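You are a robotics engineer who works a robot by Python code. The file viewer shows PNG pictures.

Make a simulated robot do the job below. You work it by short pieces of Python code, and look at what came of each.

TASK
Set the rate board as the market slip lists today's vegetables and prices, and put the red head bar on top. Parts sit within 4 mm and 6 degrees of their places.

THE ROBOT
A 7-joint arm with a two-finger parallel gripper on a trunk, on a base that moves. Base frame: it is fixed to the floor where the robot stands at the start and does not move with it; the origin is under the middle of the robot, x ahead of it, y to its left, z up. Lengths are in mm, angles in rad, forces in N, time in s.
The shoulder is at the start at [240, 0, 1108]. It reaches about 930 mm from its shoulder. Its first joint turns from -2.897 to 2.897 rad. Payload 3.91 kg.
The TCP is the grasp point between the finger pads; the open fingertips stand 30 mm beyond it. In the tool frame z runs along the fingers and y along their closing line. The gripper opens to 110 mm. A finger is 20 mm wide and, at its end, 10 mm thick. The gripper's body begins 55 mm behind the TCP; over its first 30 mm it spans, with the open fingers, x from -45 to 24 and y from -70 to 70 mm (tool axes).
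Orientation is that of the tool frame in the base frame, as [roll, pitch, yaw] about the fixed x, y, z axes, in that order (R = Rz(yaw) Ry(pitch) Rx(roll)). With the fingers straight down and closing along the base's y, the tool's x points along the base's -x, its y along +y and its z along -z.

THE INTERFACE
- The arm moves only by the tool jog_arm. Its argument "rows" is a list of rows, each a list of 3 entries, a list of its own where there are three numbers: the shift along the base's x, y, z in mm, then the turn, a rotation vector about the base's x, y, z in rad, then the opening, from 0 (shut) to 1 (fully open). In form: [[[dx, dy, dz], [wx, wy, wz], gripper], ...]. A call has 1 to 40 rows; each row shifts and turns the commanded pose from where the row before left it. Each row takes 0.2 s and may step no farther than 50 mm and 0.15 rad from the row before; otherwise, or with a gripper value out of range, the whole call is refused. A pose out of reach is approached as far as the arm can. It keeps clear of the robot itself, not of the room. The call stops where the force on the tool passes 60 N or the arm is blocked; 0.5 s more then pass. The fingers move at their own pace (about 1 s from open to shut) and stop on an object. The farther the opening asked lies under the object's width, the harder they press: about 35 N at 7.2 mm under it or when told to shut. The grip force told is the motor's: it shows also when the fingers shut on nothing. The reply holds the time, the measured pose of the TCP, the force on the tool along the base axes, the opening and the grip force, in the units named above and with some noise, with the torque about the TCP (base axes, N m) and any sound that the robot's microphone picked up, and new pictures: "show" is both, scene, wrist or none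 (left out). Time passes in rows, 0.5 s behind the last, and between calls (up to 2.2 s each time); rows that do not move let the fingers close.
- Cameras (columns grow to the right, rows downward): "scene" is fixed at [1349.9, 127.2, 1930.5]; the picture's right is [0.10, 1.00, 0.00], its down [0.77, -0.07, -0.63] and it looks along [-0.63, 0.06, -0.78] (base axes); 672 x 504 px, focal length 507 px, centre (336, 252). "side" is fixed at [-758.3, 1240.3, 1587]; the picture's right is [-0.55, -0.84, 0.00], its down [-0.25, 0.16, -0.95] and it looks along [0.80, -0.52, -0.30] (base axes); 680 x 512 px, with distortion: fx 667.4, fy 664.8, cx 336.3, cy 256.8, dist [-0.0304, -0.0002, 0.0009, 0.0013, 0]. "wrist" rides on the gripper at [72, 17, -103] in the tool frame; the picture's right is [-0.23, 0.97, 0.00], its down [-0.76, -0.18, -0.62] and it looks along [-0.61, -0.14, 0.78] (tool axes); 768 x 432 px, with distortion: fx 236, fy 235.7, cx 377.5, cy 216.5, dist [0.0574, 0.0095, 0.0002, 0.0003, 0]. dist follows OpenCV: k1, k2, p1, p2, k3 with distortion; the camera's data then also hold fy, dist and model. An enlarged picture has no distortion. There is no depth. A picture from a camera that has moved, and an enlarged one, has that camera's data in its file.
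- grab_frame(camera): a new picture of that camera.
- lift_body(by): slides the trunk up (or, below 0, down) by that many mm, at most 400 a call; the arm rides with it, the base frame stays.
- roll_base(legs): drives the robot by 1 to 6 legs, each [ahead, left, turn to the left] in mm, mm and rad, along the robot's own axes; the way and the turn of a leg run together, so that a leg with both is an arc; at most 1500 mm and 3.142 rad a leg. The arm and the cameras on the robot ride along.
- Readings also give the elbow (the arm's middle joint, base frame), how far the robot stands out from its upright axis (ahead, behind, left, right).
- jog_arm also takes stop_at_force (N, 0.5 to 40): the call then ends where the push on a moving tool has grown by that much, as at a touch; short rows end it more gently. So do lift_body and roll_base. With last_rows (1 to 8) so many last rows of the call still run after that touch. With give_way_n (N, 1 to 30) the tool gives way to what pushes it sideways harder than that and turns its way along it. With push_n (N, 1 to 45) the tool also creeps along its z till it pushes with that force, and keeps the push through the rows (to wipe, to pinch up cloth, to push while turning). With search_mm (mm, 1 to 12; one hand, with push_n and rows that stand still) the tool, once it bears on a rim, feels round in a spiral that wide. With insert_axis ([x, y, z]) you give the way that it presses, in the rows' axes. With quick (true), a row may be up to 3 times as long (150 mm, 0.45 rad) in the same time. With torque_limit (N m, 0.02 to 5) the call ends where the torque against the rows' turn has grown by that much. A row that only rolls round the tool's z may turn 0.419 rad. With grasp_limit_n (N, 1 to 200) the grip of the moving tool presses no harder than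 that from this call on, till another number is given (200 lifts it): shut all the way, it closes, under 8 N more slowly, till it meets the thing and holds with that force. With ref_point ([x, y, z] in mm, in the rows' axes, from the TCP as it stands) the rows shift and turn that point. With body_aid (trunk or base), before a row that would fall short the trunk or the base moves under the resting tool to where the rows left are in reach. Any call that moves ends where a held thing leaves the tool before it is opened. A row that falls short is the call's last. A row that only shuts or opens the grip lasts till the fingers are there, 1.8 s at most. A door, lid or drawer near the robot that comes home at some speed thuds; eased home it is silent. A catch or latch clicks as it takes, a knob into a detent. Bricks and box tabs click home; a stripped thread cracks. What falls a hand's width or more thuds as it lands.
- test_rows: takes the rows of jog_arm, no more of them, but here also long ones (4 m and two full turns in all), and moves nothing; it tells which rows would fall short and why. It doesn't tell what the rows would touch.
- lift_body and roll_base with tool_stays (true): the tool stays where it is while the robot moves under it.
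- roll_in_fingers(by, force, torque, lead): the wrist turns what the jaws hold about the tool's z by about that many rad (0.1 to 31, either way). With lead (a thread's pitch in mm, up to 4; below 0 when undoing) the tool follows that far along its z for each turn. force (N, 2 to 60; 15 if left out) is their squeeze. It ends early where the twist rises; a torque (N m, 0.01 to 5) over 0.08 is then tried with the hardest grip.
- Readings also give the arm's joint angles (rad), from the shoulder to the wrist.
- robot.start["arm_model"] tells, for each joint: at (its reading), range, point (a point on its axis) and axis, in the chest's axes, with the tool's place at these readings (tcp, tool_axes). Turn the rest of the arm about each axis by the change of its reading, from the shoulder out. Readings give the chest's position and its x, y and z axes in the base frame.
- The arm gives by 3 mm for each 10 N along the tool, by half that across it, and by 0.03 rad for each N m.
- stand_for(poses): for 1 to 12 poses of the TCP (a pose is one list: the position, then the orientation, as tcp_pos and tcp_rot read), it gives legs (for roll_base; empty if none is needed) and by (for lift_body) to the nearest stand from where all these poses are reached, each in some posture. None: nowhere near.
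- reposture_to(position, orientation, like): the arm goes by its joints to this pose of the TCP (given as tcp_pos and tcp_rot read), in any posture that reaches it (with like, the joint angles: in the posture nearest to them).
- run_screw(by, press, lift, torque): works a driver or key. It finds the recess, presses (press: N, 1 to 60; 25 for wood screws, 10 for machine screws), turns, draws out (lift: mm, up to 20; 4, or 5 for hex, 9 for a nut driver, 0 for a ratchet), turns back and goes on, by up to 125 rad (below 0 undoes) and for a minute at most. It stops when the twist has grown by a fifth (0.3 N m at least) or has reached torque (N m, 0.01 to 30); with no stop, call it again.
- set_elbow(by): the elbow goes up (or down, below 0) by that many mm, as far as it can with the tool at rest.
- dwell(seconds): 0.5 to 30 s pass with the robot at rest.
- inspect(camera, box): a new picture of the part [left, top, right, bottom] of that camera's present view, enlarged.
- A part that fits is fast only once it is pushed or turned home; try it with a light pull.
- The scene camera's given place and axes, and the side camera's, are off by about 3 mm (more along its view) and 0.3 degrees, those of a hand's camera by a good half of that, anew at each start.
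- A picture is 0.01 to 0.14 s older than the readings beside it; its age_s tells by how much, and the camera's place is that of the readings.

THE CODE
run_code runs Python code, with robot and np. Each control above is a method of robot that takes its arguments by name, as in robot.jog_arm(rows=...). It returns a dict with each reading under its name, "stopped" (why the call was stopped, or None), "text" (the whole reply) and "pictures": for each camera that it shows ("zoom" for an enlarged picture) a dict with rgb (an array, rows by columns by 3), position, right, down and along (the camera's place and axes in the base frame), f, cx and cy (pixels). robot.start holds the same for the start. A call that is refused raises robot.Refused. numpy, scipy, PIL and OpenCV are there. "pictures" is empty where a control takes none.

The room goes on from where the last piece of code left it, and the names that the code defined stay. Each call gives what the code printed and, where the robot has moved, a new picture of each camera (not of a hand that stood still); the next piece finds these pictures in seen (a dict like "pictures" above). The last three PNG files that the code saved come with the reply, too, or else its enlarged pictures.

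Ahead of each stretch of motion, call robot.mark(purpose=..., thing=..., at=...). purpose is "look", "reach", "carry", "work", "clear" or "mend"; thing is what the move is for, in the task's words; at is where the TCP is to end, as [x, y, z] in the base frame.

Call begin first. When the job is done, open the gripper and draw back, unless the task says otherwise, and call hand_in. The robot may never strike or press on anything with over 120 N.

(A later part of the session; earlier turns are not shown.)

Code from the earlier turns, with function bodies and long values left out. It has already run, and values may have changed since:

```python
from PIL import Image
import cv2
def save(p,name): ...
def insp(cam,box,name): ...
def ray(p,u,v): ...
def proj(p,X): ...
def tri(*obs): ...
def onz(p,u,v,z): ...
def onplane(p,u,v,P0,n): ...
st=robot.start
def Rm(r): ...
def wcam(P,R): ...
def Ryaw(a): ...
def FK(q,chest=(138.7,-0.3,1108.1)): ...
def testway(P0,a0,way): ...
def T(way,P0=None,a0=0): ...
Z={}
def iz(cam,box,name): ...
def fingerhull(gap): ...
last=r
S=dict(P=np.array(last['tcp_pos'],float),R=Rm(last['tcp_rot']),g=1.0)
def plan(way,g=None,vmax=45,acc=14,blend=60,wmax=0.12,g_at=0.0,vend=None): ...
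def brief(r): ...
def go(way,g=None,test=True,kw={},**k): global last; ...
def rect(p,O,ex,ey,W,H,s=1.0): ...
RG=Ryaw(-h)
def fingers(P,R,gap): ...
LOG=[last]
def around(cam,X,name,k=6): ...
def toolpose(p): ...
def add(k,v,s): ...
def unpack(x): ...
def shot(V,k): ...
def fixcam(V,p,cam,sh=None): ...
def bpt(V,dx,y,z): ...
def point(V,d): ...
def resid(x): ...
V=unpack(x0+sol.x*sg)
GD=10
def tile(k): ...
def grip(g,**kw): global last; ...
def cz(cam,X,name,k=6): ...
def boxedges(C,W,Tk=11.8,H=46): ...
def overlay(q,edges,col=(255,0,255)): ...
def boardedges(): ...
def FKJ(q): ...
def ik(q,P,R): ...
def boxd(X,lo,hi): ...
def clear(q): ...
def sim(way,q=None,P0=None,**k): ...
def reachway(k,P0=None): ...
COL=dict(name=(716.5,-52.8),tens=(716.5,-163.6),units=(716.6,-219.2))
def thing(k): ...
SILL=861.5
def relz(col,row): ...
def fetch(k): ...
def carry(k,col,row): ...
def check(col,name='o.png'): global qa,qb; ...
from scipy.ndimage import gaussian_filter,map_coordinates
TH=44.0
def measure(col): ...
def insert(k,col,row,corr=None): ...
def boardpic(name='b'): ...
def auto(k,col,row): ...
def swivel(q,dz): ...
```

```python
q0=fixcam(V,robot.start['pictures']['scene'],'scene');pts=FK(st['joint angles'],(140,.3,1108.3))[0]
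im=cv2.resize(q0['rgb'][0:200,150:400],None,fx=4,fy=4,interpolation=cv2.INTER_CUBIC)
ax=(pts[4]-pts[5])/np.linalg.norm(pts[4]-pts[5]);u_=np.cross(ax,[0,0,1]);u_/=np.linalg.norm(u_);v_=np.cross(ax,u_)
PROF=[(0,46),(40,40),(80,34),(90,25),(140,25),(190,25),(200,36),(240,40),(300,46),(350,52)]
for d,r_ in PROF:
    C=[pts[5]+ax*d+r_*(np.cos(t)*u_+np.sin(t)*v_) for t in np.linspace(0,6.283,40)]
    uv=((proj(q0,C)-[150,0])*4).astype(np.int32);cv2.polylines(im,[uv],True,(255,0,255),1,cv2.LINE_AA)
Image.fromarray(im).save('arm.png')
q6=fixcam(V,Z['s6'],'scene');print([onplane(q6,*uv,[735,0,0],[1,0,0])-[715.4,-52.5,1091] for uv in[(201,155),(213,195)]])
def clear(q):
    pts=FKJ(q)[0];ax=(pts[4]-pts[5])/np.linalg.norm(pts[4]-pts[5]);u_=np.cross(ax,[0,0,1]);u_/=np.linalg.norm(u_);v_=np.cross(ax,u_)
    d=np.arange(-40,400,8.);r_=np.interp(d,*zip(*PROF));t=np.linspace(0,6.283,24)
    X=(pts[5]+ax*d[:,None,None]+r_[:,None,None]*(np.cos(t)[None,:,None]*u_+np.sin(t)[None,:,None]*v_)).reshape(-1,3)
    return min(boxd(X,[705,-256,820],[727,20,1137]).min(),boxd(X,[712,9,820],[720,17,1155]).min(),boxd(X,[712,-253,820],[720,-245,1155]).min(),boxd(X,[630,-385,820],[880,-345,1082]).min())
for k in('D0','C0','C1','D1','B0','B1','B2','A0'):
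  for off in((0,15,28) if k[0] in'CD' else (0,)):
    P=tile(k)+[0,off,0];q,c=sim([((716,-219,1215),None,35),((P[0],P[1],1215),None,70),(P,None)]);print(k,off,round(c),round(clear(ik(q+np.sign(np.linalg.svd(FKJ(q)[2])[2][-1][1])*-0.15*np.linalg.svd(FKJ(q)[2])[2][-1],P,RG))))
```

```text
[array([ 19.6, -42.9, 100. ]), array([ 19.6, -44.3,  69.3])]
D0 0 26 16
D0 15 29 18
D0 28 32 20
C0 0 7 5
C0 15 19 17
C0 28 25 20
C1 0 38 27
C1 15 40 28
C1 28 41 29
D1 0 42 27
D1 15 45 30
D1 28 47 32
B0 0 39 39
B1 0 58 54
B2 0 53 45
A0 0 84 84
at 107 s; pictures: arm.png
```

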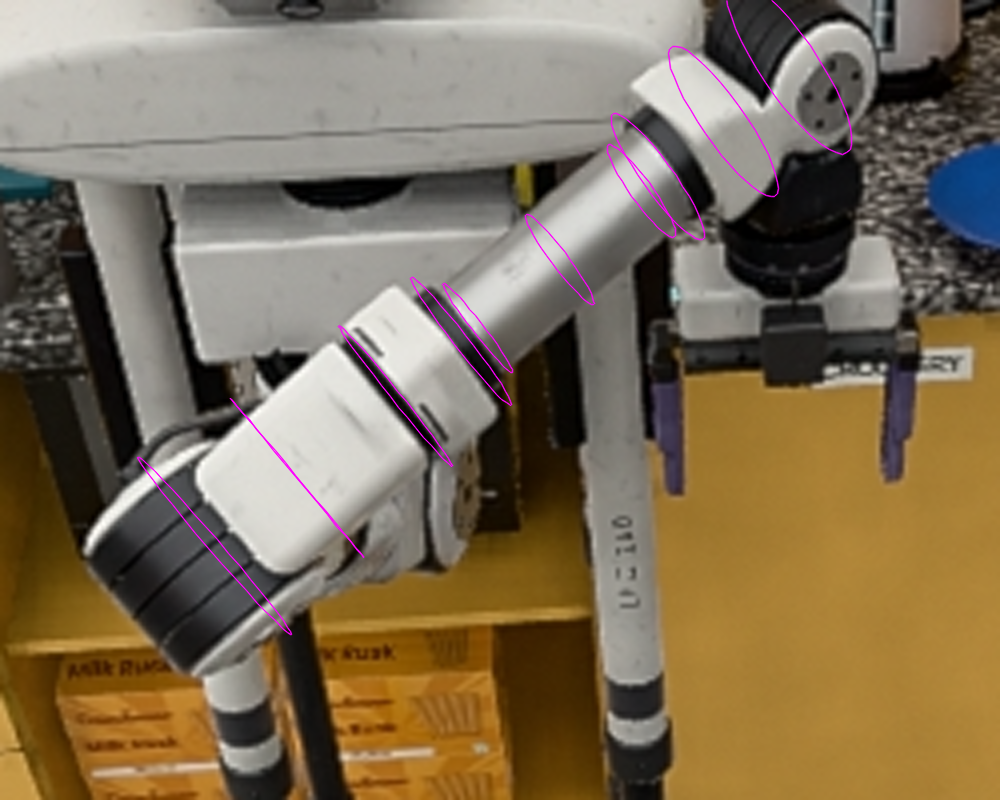

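```python
OFF={'D0':15,'C0':28};CUR={'off':0}
def tile(k):return np.array([V[k][0],V[k][1]+OFF.get(k,0),V['z'+k[0]]+GD])
def settile(k):
    CUR['off']=OFF.get(k,0);COL['name']=(716.5,-52.6+CUR['off'])
def shifted(f):
    def g(*a,**k):
        keep=S['P'].copy();S['P']=keep-[0,CUR['off'],0]
        try:return f(*a,**k)
        finally:S['P']=keep
    return g
check=shifted(check);measure=shifted(measure)
def bring(k,col,row):
    settile(k);fetch(k);print('forearm clear',round(clear(last['joint angles'])));carry(k,col,row)
bring('D0','name',2);auto('D0','name',2)
bring('A4','tens',2);auto('A4','tens',2)
bring('A6','units',2);auto('A6','units',2);boardpic()
```

```text
t 111.5 stop None P [770.6, 156.4, 984.9] rot [3.14, -0.003, 1.571] F [1.4, 0.2, 0.0] T [-0.01, -0.02, 0.0] gap 26.1 gf 0.1 q [0.506, 1.735, -1.667, 1.592, -1.407, 1.471, -0.501] elb [569.8, -141.0, 1219.7]
t 113.4 stop None P [771.3, 156.7, 986.9] rot [3.14, -0.003, 1.571] F [0.6, -0.7, 0.0] T [0.02, 0.0, 0.0] gap 11.2 gf 17.6 q [0.508, 1.735, -1.667, 1.595, -1.407, 1.471, -0.499] elb [569.8, -141.0, 1219.7]
forearm clear 26
t 116.6 stop None P [716.5, -38.8, 1198.3] rot [3.141, -0.003, 1.571] F [0.4, 0.0, 0.2] T [0.02, 0.02, 0.0] gap 11.2 gf 20.7 q [1.002, 1.948, -1.279, 1.676, -1.152, 1.801, -0.792] elb [447.1, -263.4, 1306.5]
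held tile offset [ 0.25 -1.75 -0.5 ] score 0.92
t 121.3 stop None P [714.8, -37.6, 1091.7] rot [3.14, -0.003, 1.571] F [2.4, -0.3, -0.2] T [0.03, -0.02, -0.01] gap 11.2 gf 20.5 q [1.028, 1.817, -1.417, 1.833, -1.292, 1.649, -0.737] elb [447.4, -279.4, 1260.4]
t 122.1 stop None P [713.3, -36.3, 1091.0] rot [3.138, -0.003, 1.571] F [0.0, 0.5, 0.0] T [0.01, -0.02, 0.01] gap 26.3 gf 0.1 q [1.03, 1.817, -1.417, 1.838, -1.292, 1.648, -0.735] elb [449.5, -280.6, 1259.7]
heard None
t 126.4 stop None P [594.6, 350.0, 883.7] rot [3.138, -0.003, 1.571] F [0.0, 0.3, 0.5] T [-0.05, -0.02, 0.0] gap 26.3 gf 0.0 q [0.096, 1.628, -1.81, 1.796, -1.569, 1.323, 0.12] elb [601.4, -2.6, 1176.2]
t 127.9 stop None P [595.1, 349.8, 883.8] rot [3.14, -0.003, 1.571] F [3.2, -1.3, 0.7] T [-0.01, -0.15, 0.04] gap 11.3 gf 17.1 q [0.098, 1.628, -1.81, 1.796, -1.569, 1.323, 0.12] elb [601.4, -2.6, 1176.2]
forearm clear 27
t 132.3 stop None P [715.4, -166.2, 1198.3] rot [3.14, -0.003, 1.571] F [-0.4, -0.9, -1.0] T [-0.01, 0.02, 0.0] gap 10.9 gf 20.3 q [1.18, 1.888, -1.255, 1.58, -1.234, 1.866, -1.07] elb [400.3, -299.3, 1287.7]
held tile offset [-0.5  -1.25 -0.25] score 0.87
t 136.9 stop None P [716.1, -163.2, 1097.6] rot [3.138, -0.003, 1.571] F [0.0, 0.7, 0.4] T [-0.01, 0.02, 0.01] gap 10.9 gf 20.3 q [1.216, 1.756, -1.377, 1.726, -1.354, 1.728, -1.025] elb [395.8, -319.3, 1236.2]
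t 137.7 stop None P [716.1, -163.3, 1097.6] rot [3.139, -0.004, 1.571] F [0.0, 0.3, -0.1] T [-0.03, 0.0, -0.01] gap 26.2 gf 0.0 q [1.216, 1.756, -1.377, 1.726, -1.354, 1.728, -1.025] elb [395.8, -319.3, 1236.2]
heard thud
t 142.9 stop None P [596.1, 471.5, 883.9] rot [3.139, -0.002, 1.571] F [0.4, -0.4, 0.1] T [0.01, 0.0, -0.01] gap 26.2 gf 0.1 q [-0.236, 1.595, -1.801, 1.403, -1.51, 1.346, 0.059] elb [581.7, 117.6, 1164.8]
t 144.8 stop None P [595.9, 471.6, 884.0] rot [3.139, -0.004, 1.571] F [-0.1, 0.4, 0.1] T [-0.01, 0.01, -0.01] gap 11.1 gf 16.8 q [-0.236, 1.595, -1.801, 1.403, -1.51, 1.346, 0.059] elb [581.7, 117.6, 1164.8]
forearm clear 79
t 149.9 stop None P [714.7, -222.0, 1198.0] rot [-3.141, 0.0, 1.572] F [0.5, -1.3, 0.1] T [0.03, -0.01, 0.01] gap 11.0 gf 20.6 q [1.241, 1.913, -1.304, 1.491, -1.237, 1.85, -1.227] elb [381.2, -309.6, 1291.3]
held tile offset [-0.75 -3.    0.5 ] score 0.81
Traceback (most recent call last):
  File "code33", line 17, in <module>
    bring('A6','units',2);auto('A6','units',2);boardpic()
                          ~~~~^^^^^^^^^^^^^^^^
  File "code30", line 3, in auto
    check(col);d,s_=measure(col);assert s_>0.7 and np.abs(d[:2]).max()<2.9
                                        ^^^^^^^^^^^^^^^^^^^^^^^^^^^^^^^^^^
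AssertionError
at 150 s; pictures: scene, wrist, side, s.png, d.png, o.png
```

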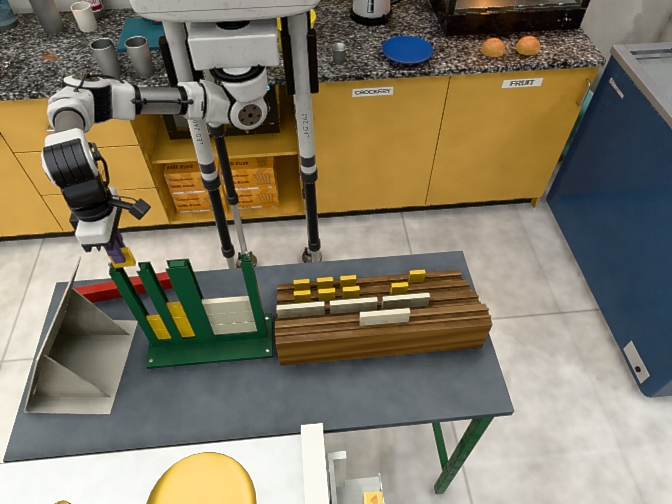

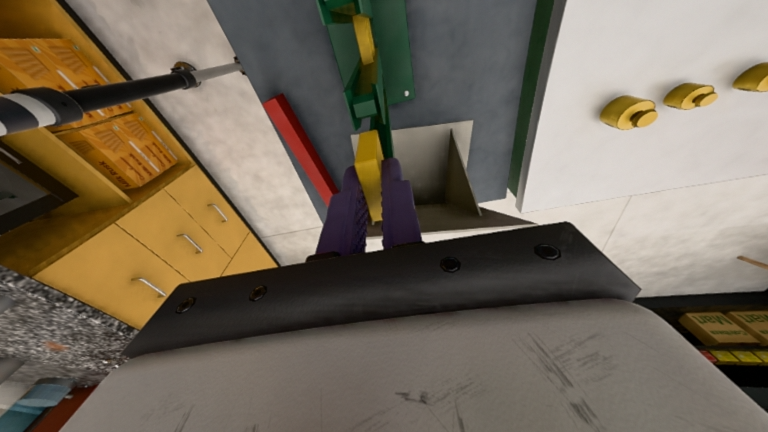

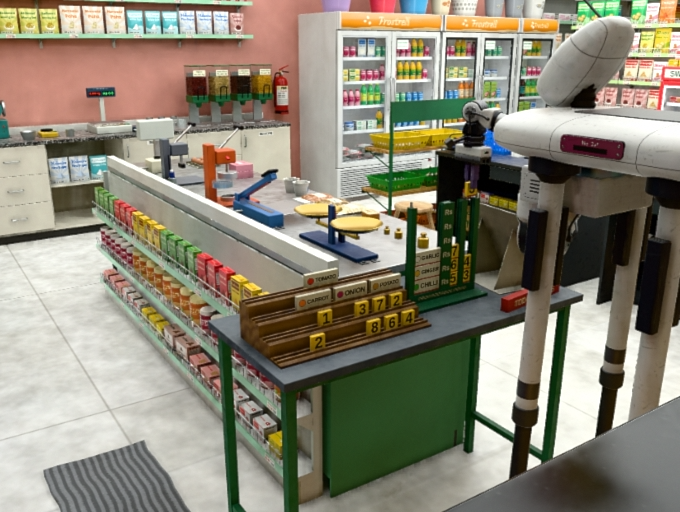

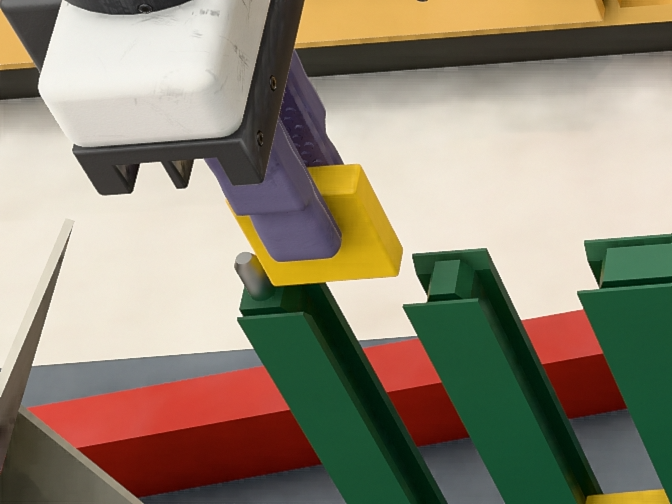

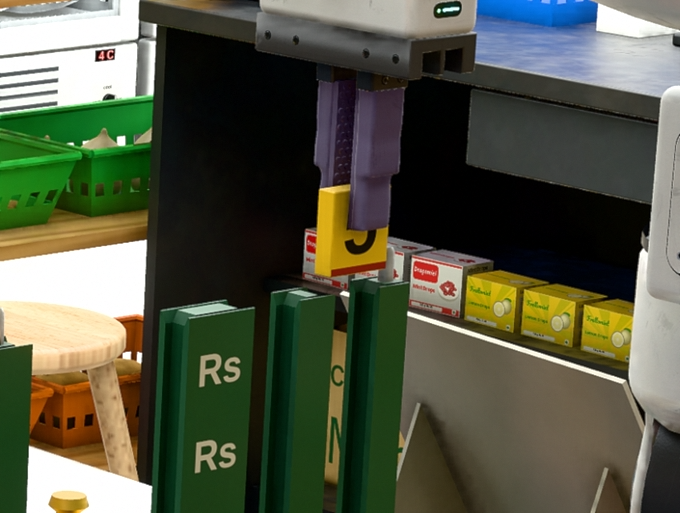

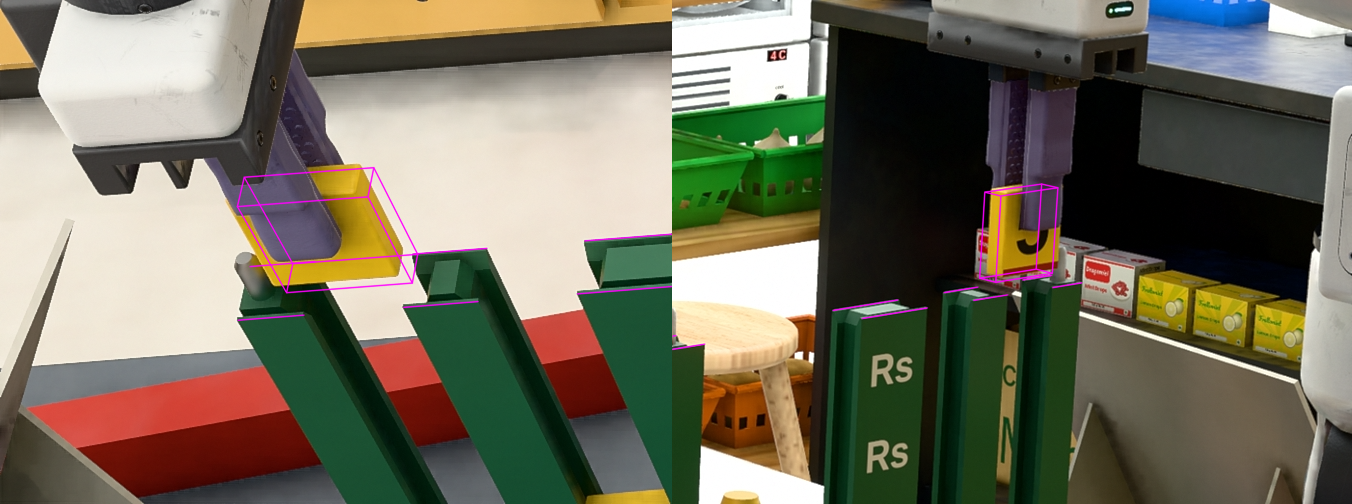

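```python
def measure(col):
    W=(110 if col=='name' else 40)/2-.2;t=5.8;C=S['P']-[0,CUR['off'],GD]
    ed=[(qa,(t,-W+3,-TH),(t,W-3,-TH)),(qa,(t,-W,-20),(t,-W,-TH+3)),(qa,(-t,W,-3),(-t,W,-TH+6)),(qa,(-t,W-9,0),(-t,W-2,0)),
        (qb,(t,W,-3),(t,W,-TH+3)),(qb,(-t,-W+3,-TH),(-t,W-3,-TH)),(qb,(-t,-W,-25),(-t,-W,-TH+5)),(qb,(t,W-1,0),(t,W-8,0))]
    g=np.arange(-5,5.01,.25);g2=np.arange(-3.5,3.51,.25);D=np.stack(np.meshgrid(g2,g,g2,indexing='ij'),-1).reshape(-1,3);sc=np.zeros(len(D))
    for q,A,B in ed:
        A=C+A;B=C+B;uv=proj(q,A+(B-A)*np.linspace(0,1,25)[:,None]);d=uv[-1]-uv[0];nn=np.array([-d[1],d[0]])/np.linalg.norm(d)
        M=(A+B)/2;J=np.array([(proj(q,M+e_)-proj(q,M))[0]@nn for e_ in np.eye(3)])
        s_=np.arange(-22,22.01,.25);pp=uv[:,None]+s_[None,:,None]*nn
        pr=np.stack([map_coordinates(gaussian_filter(q['rgb'][...,ch].astype(float),.8),[pp[...,1],pp[...,0]],order=1) for ch in range(3)],-1)
        gr=np.linalg.norm(np.gradient(pr,axis=1),axis=-1).mean(0);gr=gaussian_filter(gr,2);gr/=gr.max()
        sc+=np.interp(D@J,s_,gr)
    i=sc.argmax();d=D[i]+[S['P'][0]-COL[col][0],S['P'][1]-COL[col][1],0];CUR['dz']=d[2]
    print('held tile offset',d,'score',round(sc[i]/len(ed),2));return d,sc[i]/len(ed)
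def auto(k,col,row):
    check(col);d,s_=measure(col);assert s_>0.75 and np.abs(d[:2]).max()<4.6
    bias=S['P'][1]-COL[col][1]
    insert(k,col,row,corr=(-0.6*d[0],bias-0.9*d[1]))
def carry(k,col,row):
    P=tile(k);x,y=COL[col];y+=1.3;robot.mark(purpose='carry',thing=thing(k),at=[x,y,relz(col,row)])
    if P[1]>200: way=[(P+[0,0,95],None,55),((x+(P[0]-x)*.4,150 if col=='name' else 120,1232),None,70)]
    else: way=[((P[0],P[1],1232),None,30 if col=='name' else 60)]
    way+=[((x,y,1232),None,18),((x,y,1199),None)]
    q,c=sim(way);assert c>8,c
    go(way,vend=9);LOG.append(last);assert not last['stopped'] and 8<last['finger_gap']<14
auto('A6','units',2)
bring('C0','name',3);check('name');measure('name');boardpic()
```

```text
held tile offset [-0.75 -3.5   0.5 ] score 0.95
t 154.1 stop None P [716.5, -219.1, 1106.7] rot [-3.141, 0.0, 1.57] F [-0.3, -5.7, 2.6] T [-0.02, 0.01, -0.01] gap 11.0 gf 20.9 q [1.272, 1.796, -1.4, 1.632, -1.333, 1.724, -1.171] elb [373.6, -323.5, 1249.2]
t 155.7 stop None P [715.8, -217.6, 1107.6] rot [-3.141, -0.002, 1.572] F [0.1, 0.4, -0.3] T [-0.01, -0.01, -0.03] gap 26.0 gf 0.0 q [1.271, 1.794, -1.4, 1.632, -1.332, 1.724, -1.173] elb [373.6, -323.5, 1249.2]
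heard thud
t 159.9 stop None P [710.5, 134.2, 950.9] rot [-3.141, -0.002, 1.572] F [-0.3, 0.4, 0.3] T [0.02, 0.0, -0.03] gap 26.0 gf 0.1 q [0.639, 1.714, -1.698, 1.852, -1.464, 1.408, -0.375] elb [546.1, -183.6, 1210.3]
t 161.3 stop None P [711.0, 133.8, 950.9] rot [3.135, -0.003, 1.571] F [2.8, 0.0, 0.5] T [0.01, -0.14, 0.05] gap 11.2 gf 18.4 q [0.641, 1.716, -1.698, 1.855, -1.47, 1.405, -0.372] elb [546.1, -183.6, 1210.3]
forearm clear 24
t 164.5 stop None P [718.3, -25.1, 1196.9] rot [3.139, 0.0, 1.568] F [-0.1, -0.3, -0.1] T [0.05, 0.03, -0.02] gap 11.1 gf 17.9 q [0.965, 1.932, -1.265, 1.674, -1.166, 1.815, -0.754] elb [458.3, -254.8, 1299.7]
held tile offset [ 1.75  1.55 -1.  ] score 0.87
at 165 s; pictures: scene, wrist, side, d.png, o.png, b.png
```

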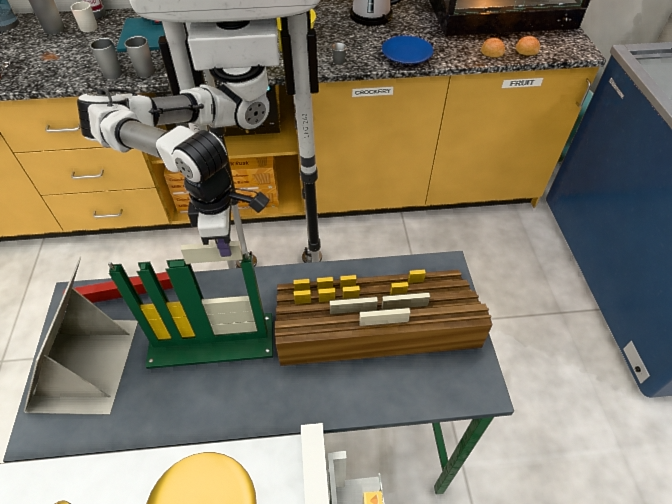

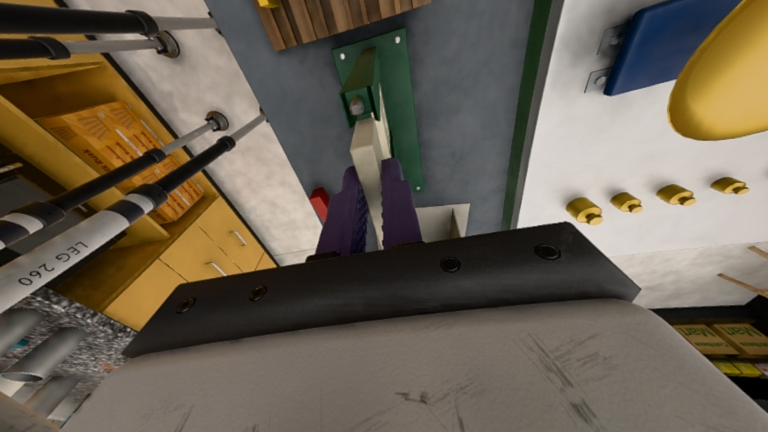

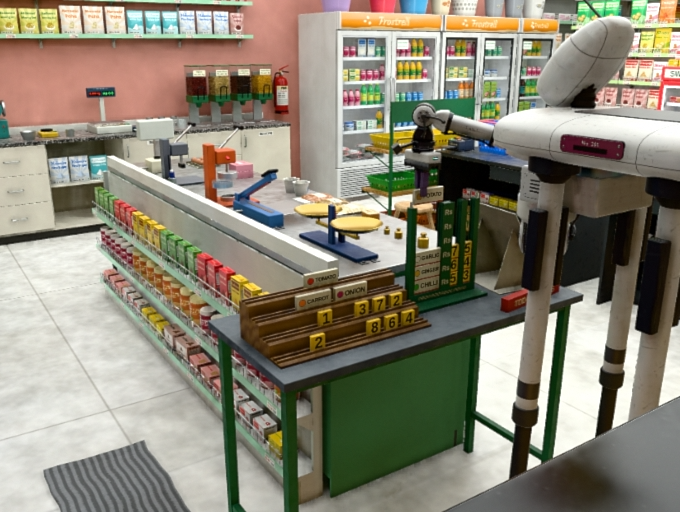

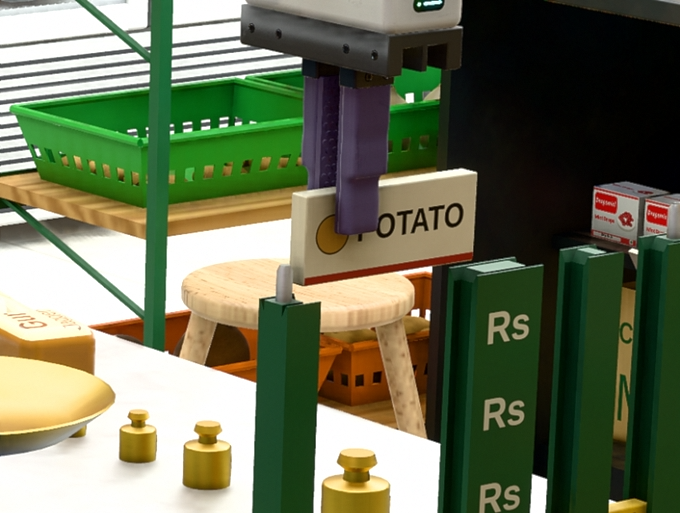

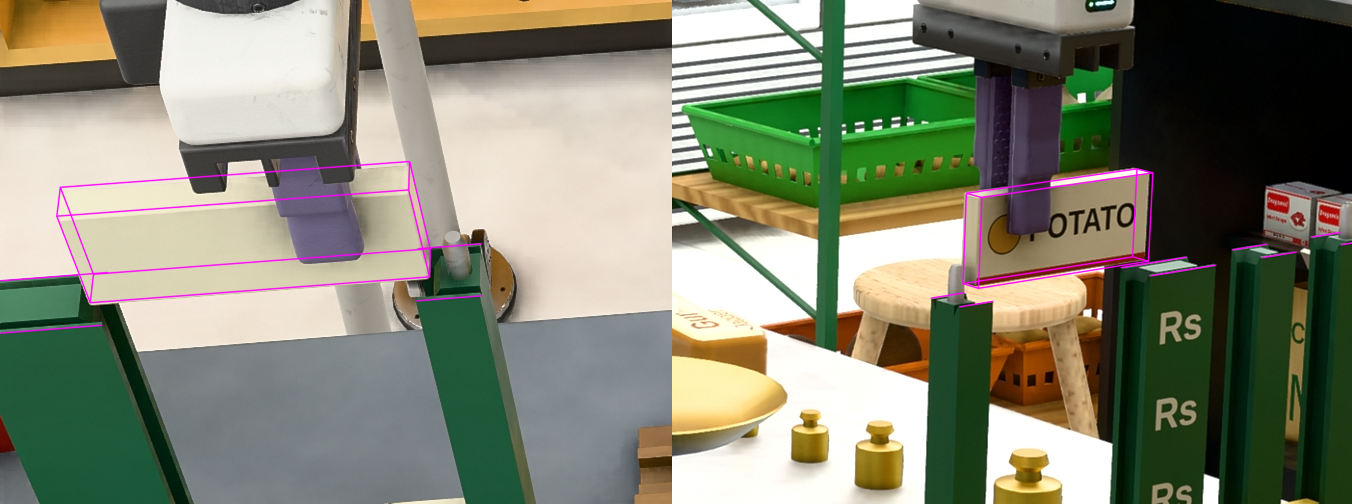

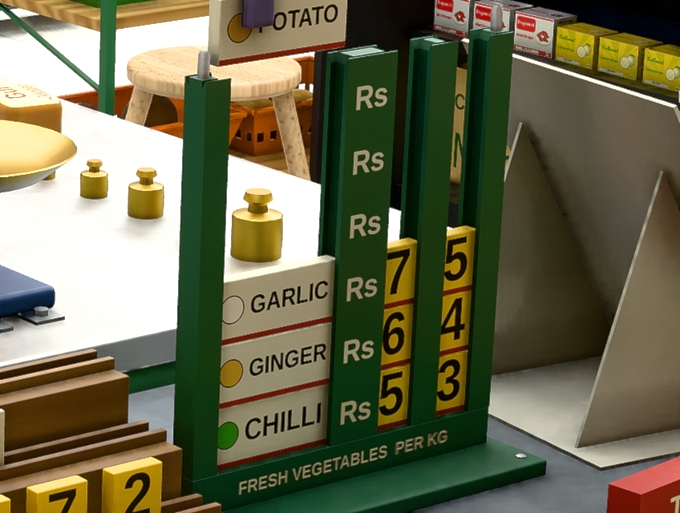

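```python
def auto(k,col,row):
    check(col);d,s_=measure(col);assert s_>0.75 and np.abs(d[:2]).max()<4.6
    bias=S['P'][1]-COL[col][1]
    insert(k,col,row,corr=(-0.4*d[0],bias-0.2-0.7*d[1]))
auto('C0','name',3)
bring('A5','tens',3);auto('A5','tens',3)
bring('B1','units',3);auto('B1','units',3);qq=boardpic()
```

```text
held tile offset [ 1.75  1.55 -1.  ] score 0.87
t 169.2 stop None P [714.7, -26.1, 1090.5] rot [3.139, -0.002, 1.568] F [3.8, 0.8, 0.6] T [-0.02, -0.02, 0.01] gap 11.1 gf 17.2 q [1.005, 1.799, -1.4, 1.836, -1.304, 1.669, -0.707] elb [456.5, -275.6, 1252.0]
t 169.9 stop None P [713.9, -28.5, 1090.5] rot [3.139, -0.002, 1.568] F [0.5, 0.8, 1.1] T [-0.04, 0.0, 0.03] gap 26.0 gf 0.0 q [1.007, 1.799, -1.4, 1.84, -1.304, 1.667, -0.705] elb [456.7, -278.0, 1253.7]
heard None
t 174.5 stop None P [592.9, 410.1, 884.1] rot [-3.141, 0.003, 1.57] F [-0.5, -0.8, -0.1] T [0.03, 0.01, 0.05] gap 26.0 gf 0.0 q [-0.073, 1.646, -1.829, 1.623, -1.506, 1.311, 0.108] elb [595.7, 61.2, 1181.3]
t 176.4 stop None P [595.7, 410.2, 884.8] rot [3.137, -0.001, 1.571] F [2.9, -0.5, 0.4] T [0.0, -0.12, 0.0] gap 11.1 gf 21.0 q [-0.073, 1.648, -1.831, 1.625, -1.511, 1.307, 0.11] elb [597.8, 58.4, 1183.4]
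forearm clear 38
t 181.1 stop None P [714.3, -164.2, 1200.9] rot [3.141, 0.0, 1.571] F [-0.7, -0.5, 0.1] T [-0.01, -0.02, 0.0] gap 11.0 gf 21.0 q [1.18, 1.915, -1.272, 1.573, -1.213, 1.85, -1.075] elb [396.7, -298.9, 1293.1]
held tile offset [0.   1.3  0.75] score 0.89
t 185.6 stop None P [716.0, -164.8, 1098.3] rot [3.141, 0.0, 1.571] F [1.5, -0.9, -0.2] T [-0.01, 0.02, 0.0] gap 11.0 gf 20.9 q [1.22, 1.78, -1.391, 1.724, -1.333, 1.712, -1.03] elb [393.9, -320.8, 1242.8]
t 186.1 stop None P [715.9, -164.8, 1098.3] rot [3.141, 0.0, 1.571] F [0.7, 0.0, -0.9] T [0.0, 0.0, 0.01] gap 25.9 gf 0.1 q [1.22, 1.78, -1.391, 1.724, -1.333, 1.712, -1.03] elb [393.9, -320.8, 1242.8]
heard None
t 190.6 stop None P [654.3, 173.1, 919.6] rot [3.141, 0.0, 1.571] F [0.0, 0.2, -0.6] T [-0.04, 0.04, -0.02] gap 25.9 gf 0.0 q [0.588, 1.663, -1.738, 1.995, -1.553, 1.379, -0.173] elb [555.6, -171.2, 1192.0]
t 192.1 stop None P [654.3, 173.1, 919.8] rot [3.141, -0.001, 1.571] F [0.3, -0.1, 0.0] T [0.0, 0.0, -0.03] gap 11.3 gf 16.9 q [0.588, 1.663, -1.738, 1.995, -1.553, 1.379, -0.173] elb [555.6, -171.2, 1192.0]
forearm clear 53
t 196.3 stop None P [716.3, -218.4, 1200.4] rot [-3.14, 0.002, 1.569] F [-0.7, 0.1, -1.2] T [0.01, 0.0, 0.0] gap 11.2 gf 20.6 q [1.223, 1.887, -1.269, 1.487, -1.265, 1.887, -1.208] elb [384.8, -307.4, 1284.5]
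held tile offset [ 0.   -0.95  0.5 ] score 0.93
t 200.3 stop None P [715.5, -219.1, 1109.6] rot [3.141, 0.0, 1.571] F [4.1, 2.2, 1.8] T [0.04, -0.03, 0.03] gap 11.2 gf 20.6 q [1.279, 1.81, -1.41, 1.634, -1.319, 1.71, -1.178] elb [375.4, -325.6, 1256.0]
t 201.3 stop None P [715.5, -219.2, 1109.2] rot [-3.14, 0.0, 1.569] F [0.4, 0.3, 0.5] T [-0.01, -0.01, -0.04] gap 25.8 gf 0.0 q [1.278, 1.81, -1.412, 1.632, -1.319, 1.71, -1.178] elb [375.3, -326.3, 1254.9]
heard None
at 202 s; pictures: scene, wrist, side, d.png, o.png, b.png
```

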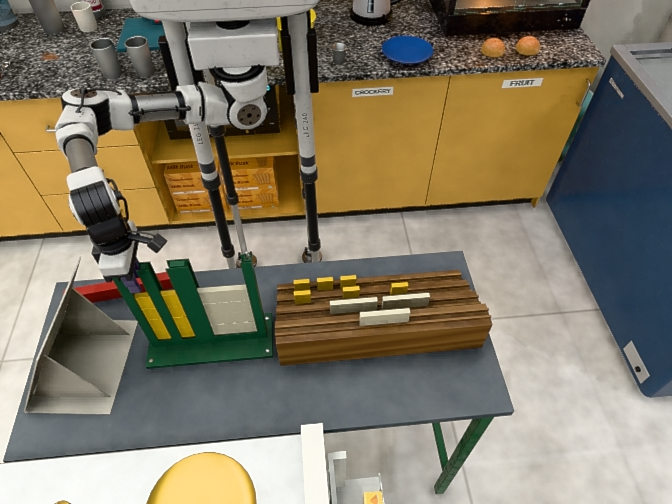

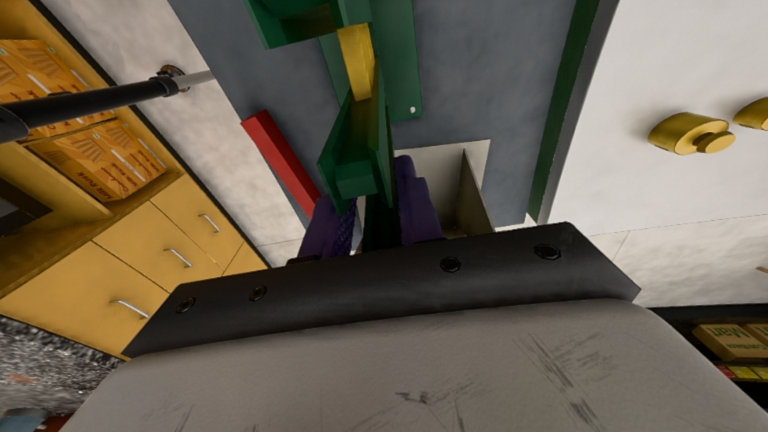

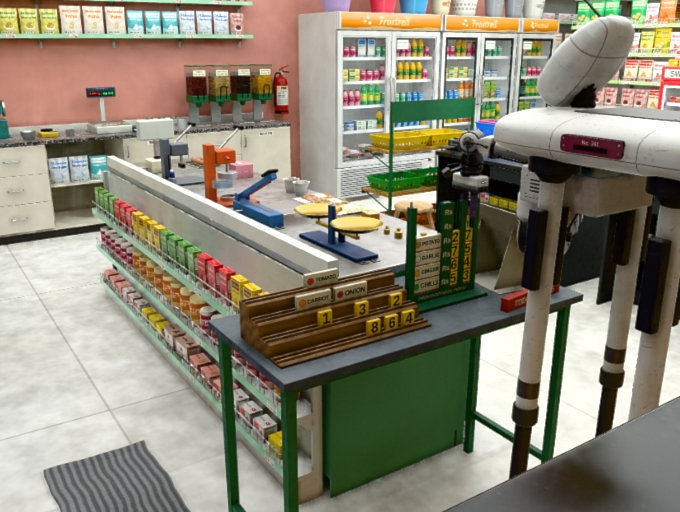

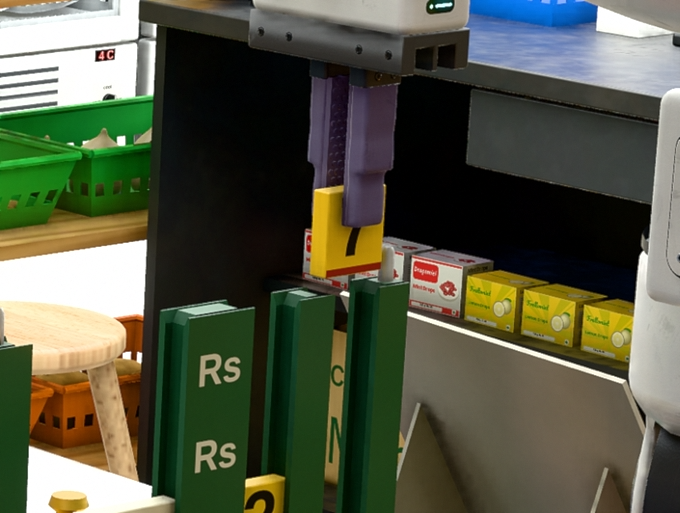

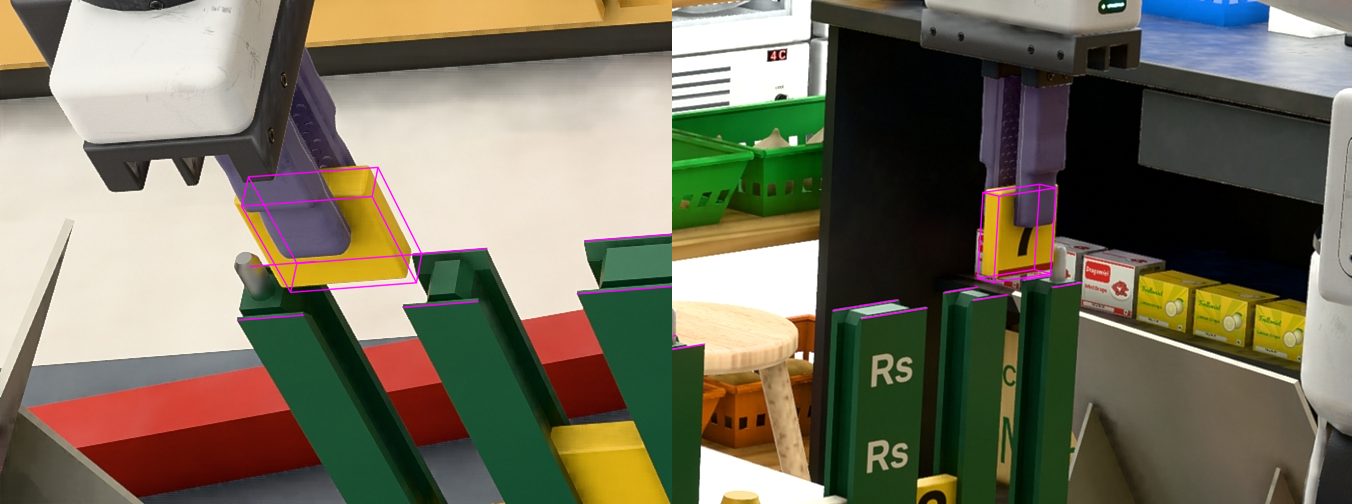

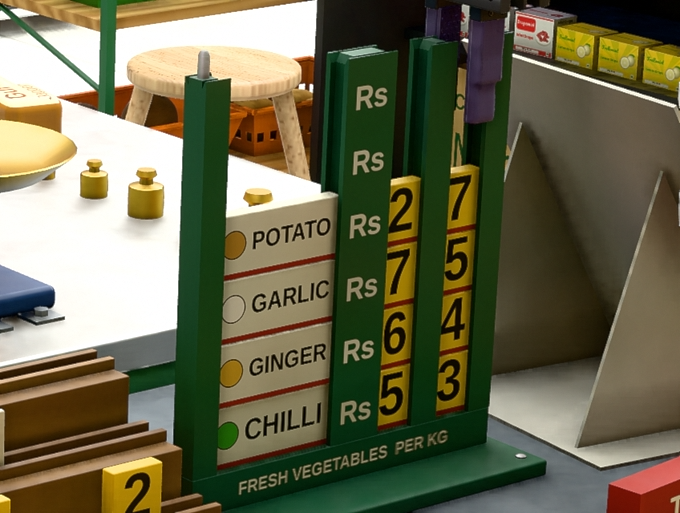

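```python
top=onplane(qq,280,205,[710.4,0,0],[1,0,0]);print('stack top',top);assert abs(top[2]-(SILL+4*TH))<2.5
COL['tens']=(716.9,-163.6);COL['units']=(717.0,-219.2)
def settile(k):
    CUR['off']=OFF.get(k,0);COL['name']=(716.9,-52.6+CUR['off'])
bring('D1','name',4);auto('D1','name',4)
bring('B2','tens',4);auto('B2','tens',4)
bring('A1','units',4);auto('A1','units',4);qq=boardpic()
```

```text
stack top [ 710.4  -52.7 1041.9]
Traceback (most recent call last):
  File "code36", line 2, in <module>
    top=onplane(qq,280,205,[710.4,0,0],[1,0,0]);print('stack top',top);assert abs(top[2]-(SILL+4*TH))<2.5
                                                                              ^^^^^^^^^^^^^^^^^^^^^^^^^^^
AssertionError
at 202 s; pictures: none, as the robot has not moved
```

```python
def boardrect(name='r.png'):
    a=cz('side',[716,-118,1010],'b',4.3);b=cz('scene',[716,-118,1020],'bs',3.6)
    ims=[]
    for q,x in((a,710.4),(b,722.3)):
        im=np.ascontiguousarray(rect(q,[x,40,1190],[0,-1,0],[0,0,-1],320,350,2))
        for i in range(7):
            v=int(round((1190-SILL-TH*i)*2))
            for u in range(0,640,40):cv2.line(im,(u,v),(u+8,v),(255,0,255),1)
        ims.append(im)
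    Image.fromarray(np.hstack(ims)).save(name)
boardrect()
```

```text
at 202 s; pictures: b.png, bs.png, r.png
```

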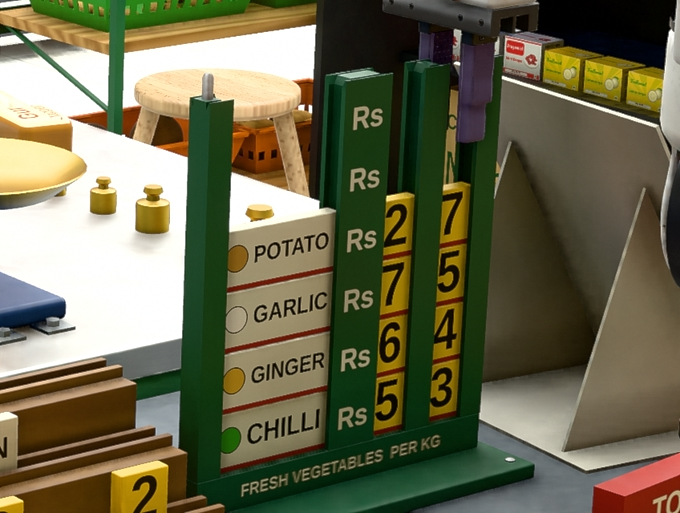

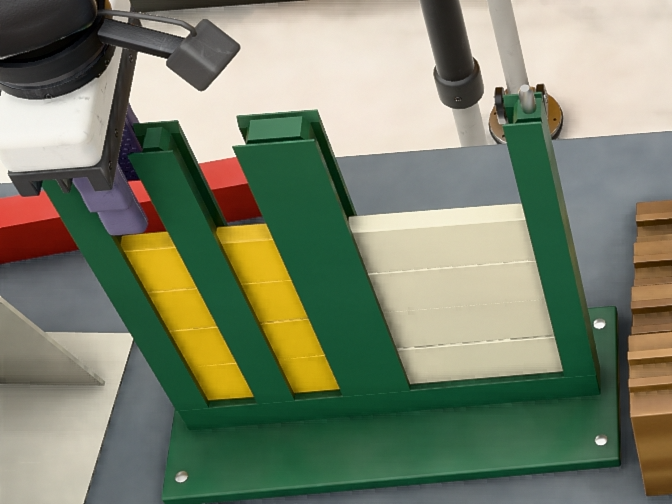

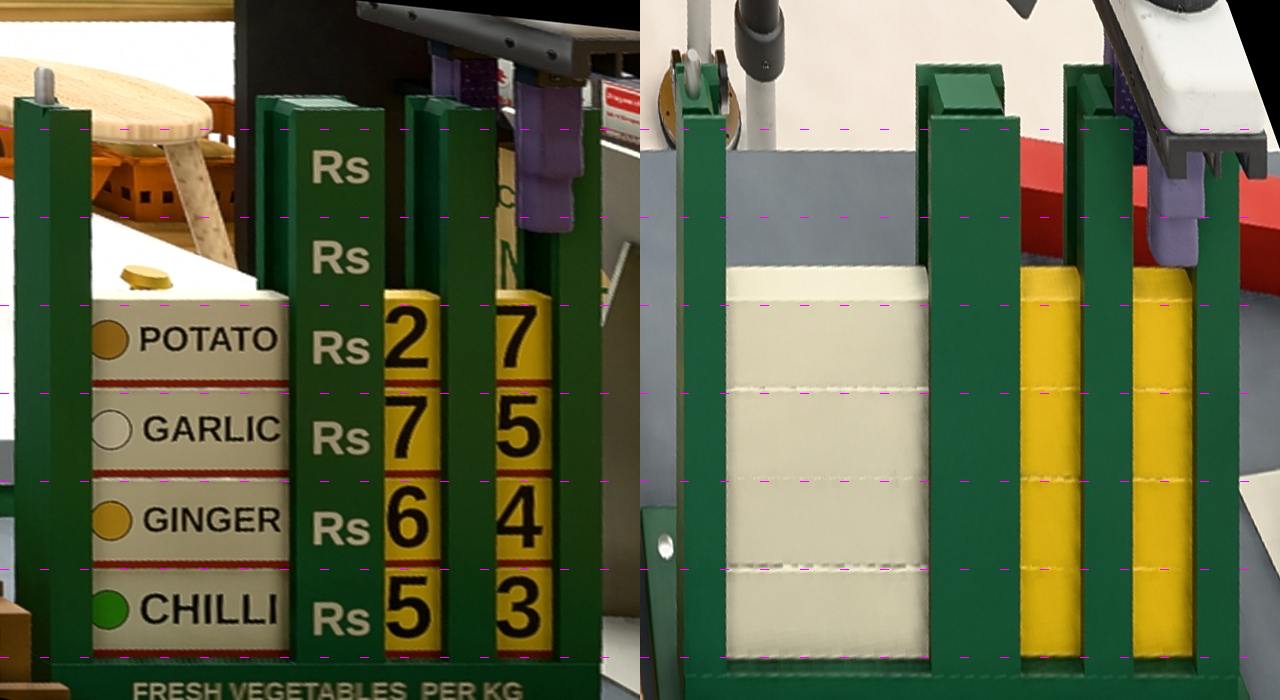

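```python
def relz(col,row):
    return max(dict(name=1091,tens=1098,units=1108)[col],SILL+45*(row+1)+GD+2.0)
COL['tens']=(716.9,-163.6);COL['units']=(717.0,-219.2)
def settile(k):
    CUR['off']=OFF.get(k,0);COL['name']=(716.9,-52.6+CUR['off'])
bring('D1','name',4);auto('D1','name',4)
bring('B2','tens',4);auto('B2','tens',4)
bring('A1','units',4);auto('A1','units',4);qq=boardpic()
```

```text
t 206.0 stop None P [768.8, 292.5, 985.6] rot [-3.14, 0.0, 1.571] F [-0.4, 0.3, 0.0] T [0.01, -0.01, 0.0] gap 25.8 gf 0.0 q [0.171, 1.73, -1.698, 1.36, -1.388, 1.482, -0.4] elb [597.3, -23.6, 1215.7]
t 208.0 stop None P [769.3, 292.3, 985.3] rot [3.134, 0.0, 1.569] F [3.2, -0.6, -0.2] T [-0.05, -0.14, -0.01] gap 11.2 gf 17.6 q [0.173, 1.73, -1.7, 1.367, -1.393, 1.475, -0.394] elb [598.6, -25.1, 1216.3]
forearm clear 38
t 211.5 stop None P [716.7, -53.3, 1198.2] rot [-3.138, -0.001, 1.572] F [-0.7, -0.2, 0.0] T [0.0, -0.01, 0.01] gap 11.2 gf 16.7 q [1.014, 1.918, -1.255, 1.667, -1.178, 1.834, -0.812] elb [446.0, -266.8, 1299.1]
held tile offset [ 0.    0.3  -0.25] score 0.93
t 215.9 stop None P [716.2, -53.6, 1100.2] rot [-3.138, 0.001, 1.57] F [0.1, -0.3, -0.5] T [0.01, -0.02, -0.01] gap 11.1 gf 20.6 q [1.047, 1.794, -1.384, 1.813, -1.306, 1.698, -0.768] elb [443.4, -285.0, 1252.8]
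t 216.7 stop None P [716.2, -53.6, 1100.2] rot [-3.138, 0.001, 1.57] F [-0.6, 0.1, -0.4] T [-0.03, 0.0, -0.03] gap 26.1 gf 0.0 q [1.047, 1.794, -1.382, 1.813, -1.307, 1.698, -0.768] elb [443.4, -285.0, 1252.8]
heard None
t 220.5 stop None P [654.8, 229.9, 919.2] rot [-3.138, 0.001, 1.57] F [0.4, 0.2, -0.7] T [0.03, 0.01, 0.01] gap 26.1 gf 0.1 q [0.419, 1.71, -1.78, 1.901, -1.501, 1.332, -0.112] elb [580.5, -113.4, 1206.1]
t 222.2 stop None P [654.9, 229.8, 919.3] rot [-3.138, 0.001, 1.57] F [-0.5, -0.9, 1.6] T [0.0, -0.02, 0.0] gap 10.8 gf 17.3 q [0.419, 1.71, -1.78, 1.902, -1.501, 1.332, -0.112] elb [580.5, -113.4, 1206.1]
forearm clear 45
t 226.2 stop None P [715.5, -163.6, 1200.7] rot [-3.137, 0.002, 1.569] F [0.0, 0.3, -0.6] T [0.0, -0.01, -0.03] gap 10.7 gf 20.5 q [1.175, 1.902, -1.264, 1.573, -1.225, 1.864, -1.072] elb [402.6, -296.6, 1292.8]
held tile offset [-0.5   1.05  0.5 ] score 0.88
t 230.6 stop None P [717.5, -163.9, 1099.3] rot [-3.139, 0.0, 1.569] F [-0.6, 0.5, -0.9] T [-0.01, 0.02, 0.0] gap 10.7 gf 21.0 q [1.213, 1.768, -1.384, 1.717, -1.346, 1.726, -1.031] elb [393.7, -316.5, 1242.0]
t 231.3 stop None P [716.8, -165.9, 1099.7] rot [-3.139, 0.0, 1.569] F [0.4, 1.0, -0.2] T [0.0, 0.03, -0.01] gap 26.0 gf 0.1 q [1.215, 1.768, -1.384, 1.716, -1.346, 1.726, -1.033] elb [396.3, -315.7, 1240.7]
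heard None
t 235.9 stop None P [597.3, 168.4, 885.6] rot [-3.139, 0.0, 1.569] F [0.1, 0.0, 0.3] T [0.0, -0.03, -0.03] gap 26.0 gf 0.1 q [0.602, 1.672, -1.834, 2.159, -1.632, 1.299, -0.019] elb [556.2, -174.0, 1191.4]
t 237.6 stop None P [596.9, 168.0, 885.1] rot [-3.139, 0.0, 1.569] F [0.0, 0.5, 0.4] T [0.0, 0.06, 0.02] gap 11.0 gf 16.8 q [0.602, 1.672, -1.836, 2.161, -1.634, 1.297, -0.017] elb [554.0, -175.8, 1189.5]
forearm clear 73
t 242.3 stop None P [713.6, -217.9, 1200.8] rot [-3.14, -0.002, 1.571] F [-0.9, 0.2, 0.4] T [0.02, 0.0, -0.01] gap 10.9 gf 20.4 q [1.237, 1.916, -1.299, 1.496, -1.23, 1.852, -1.216] elb [383.0, -305.5, 1295.8]
held tile offset [-2.    3.55  0.25] score 0.93
t 246.4 stop None P [717.2, -222.8, 1109.9] rot [-3.14, -0.002, 1.571] F [-3.5, 0.3, 0.9] T [0.0, 0.01, -0.03] gap 10.9 gf 21.0 q [1.271, 1.794, -1.4, 1.618, -1.333, 1.728, -1.187] elb [377.3, -324.3, 1247.5]
t 247.2 stop None P [717.5, -222.4, 1110.4] rot [-3.14, -0.002, 1.571] F [0.8, 0.9, 0.5] T [0.02, -0.01, 0.0] gap 26.2 gf 0.0 q [1.269, 1.794, -1.4, 1.614, -1.335, 1.728, -1.187] elb [373.7, -325.4, 1250.5]
heard None
at 247 s; pictures: scene, wrist, side, d.png, o.png, b.png
```

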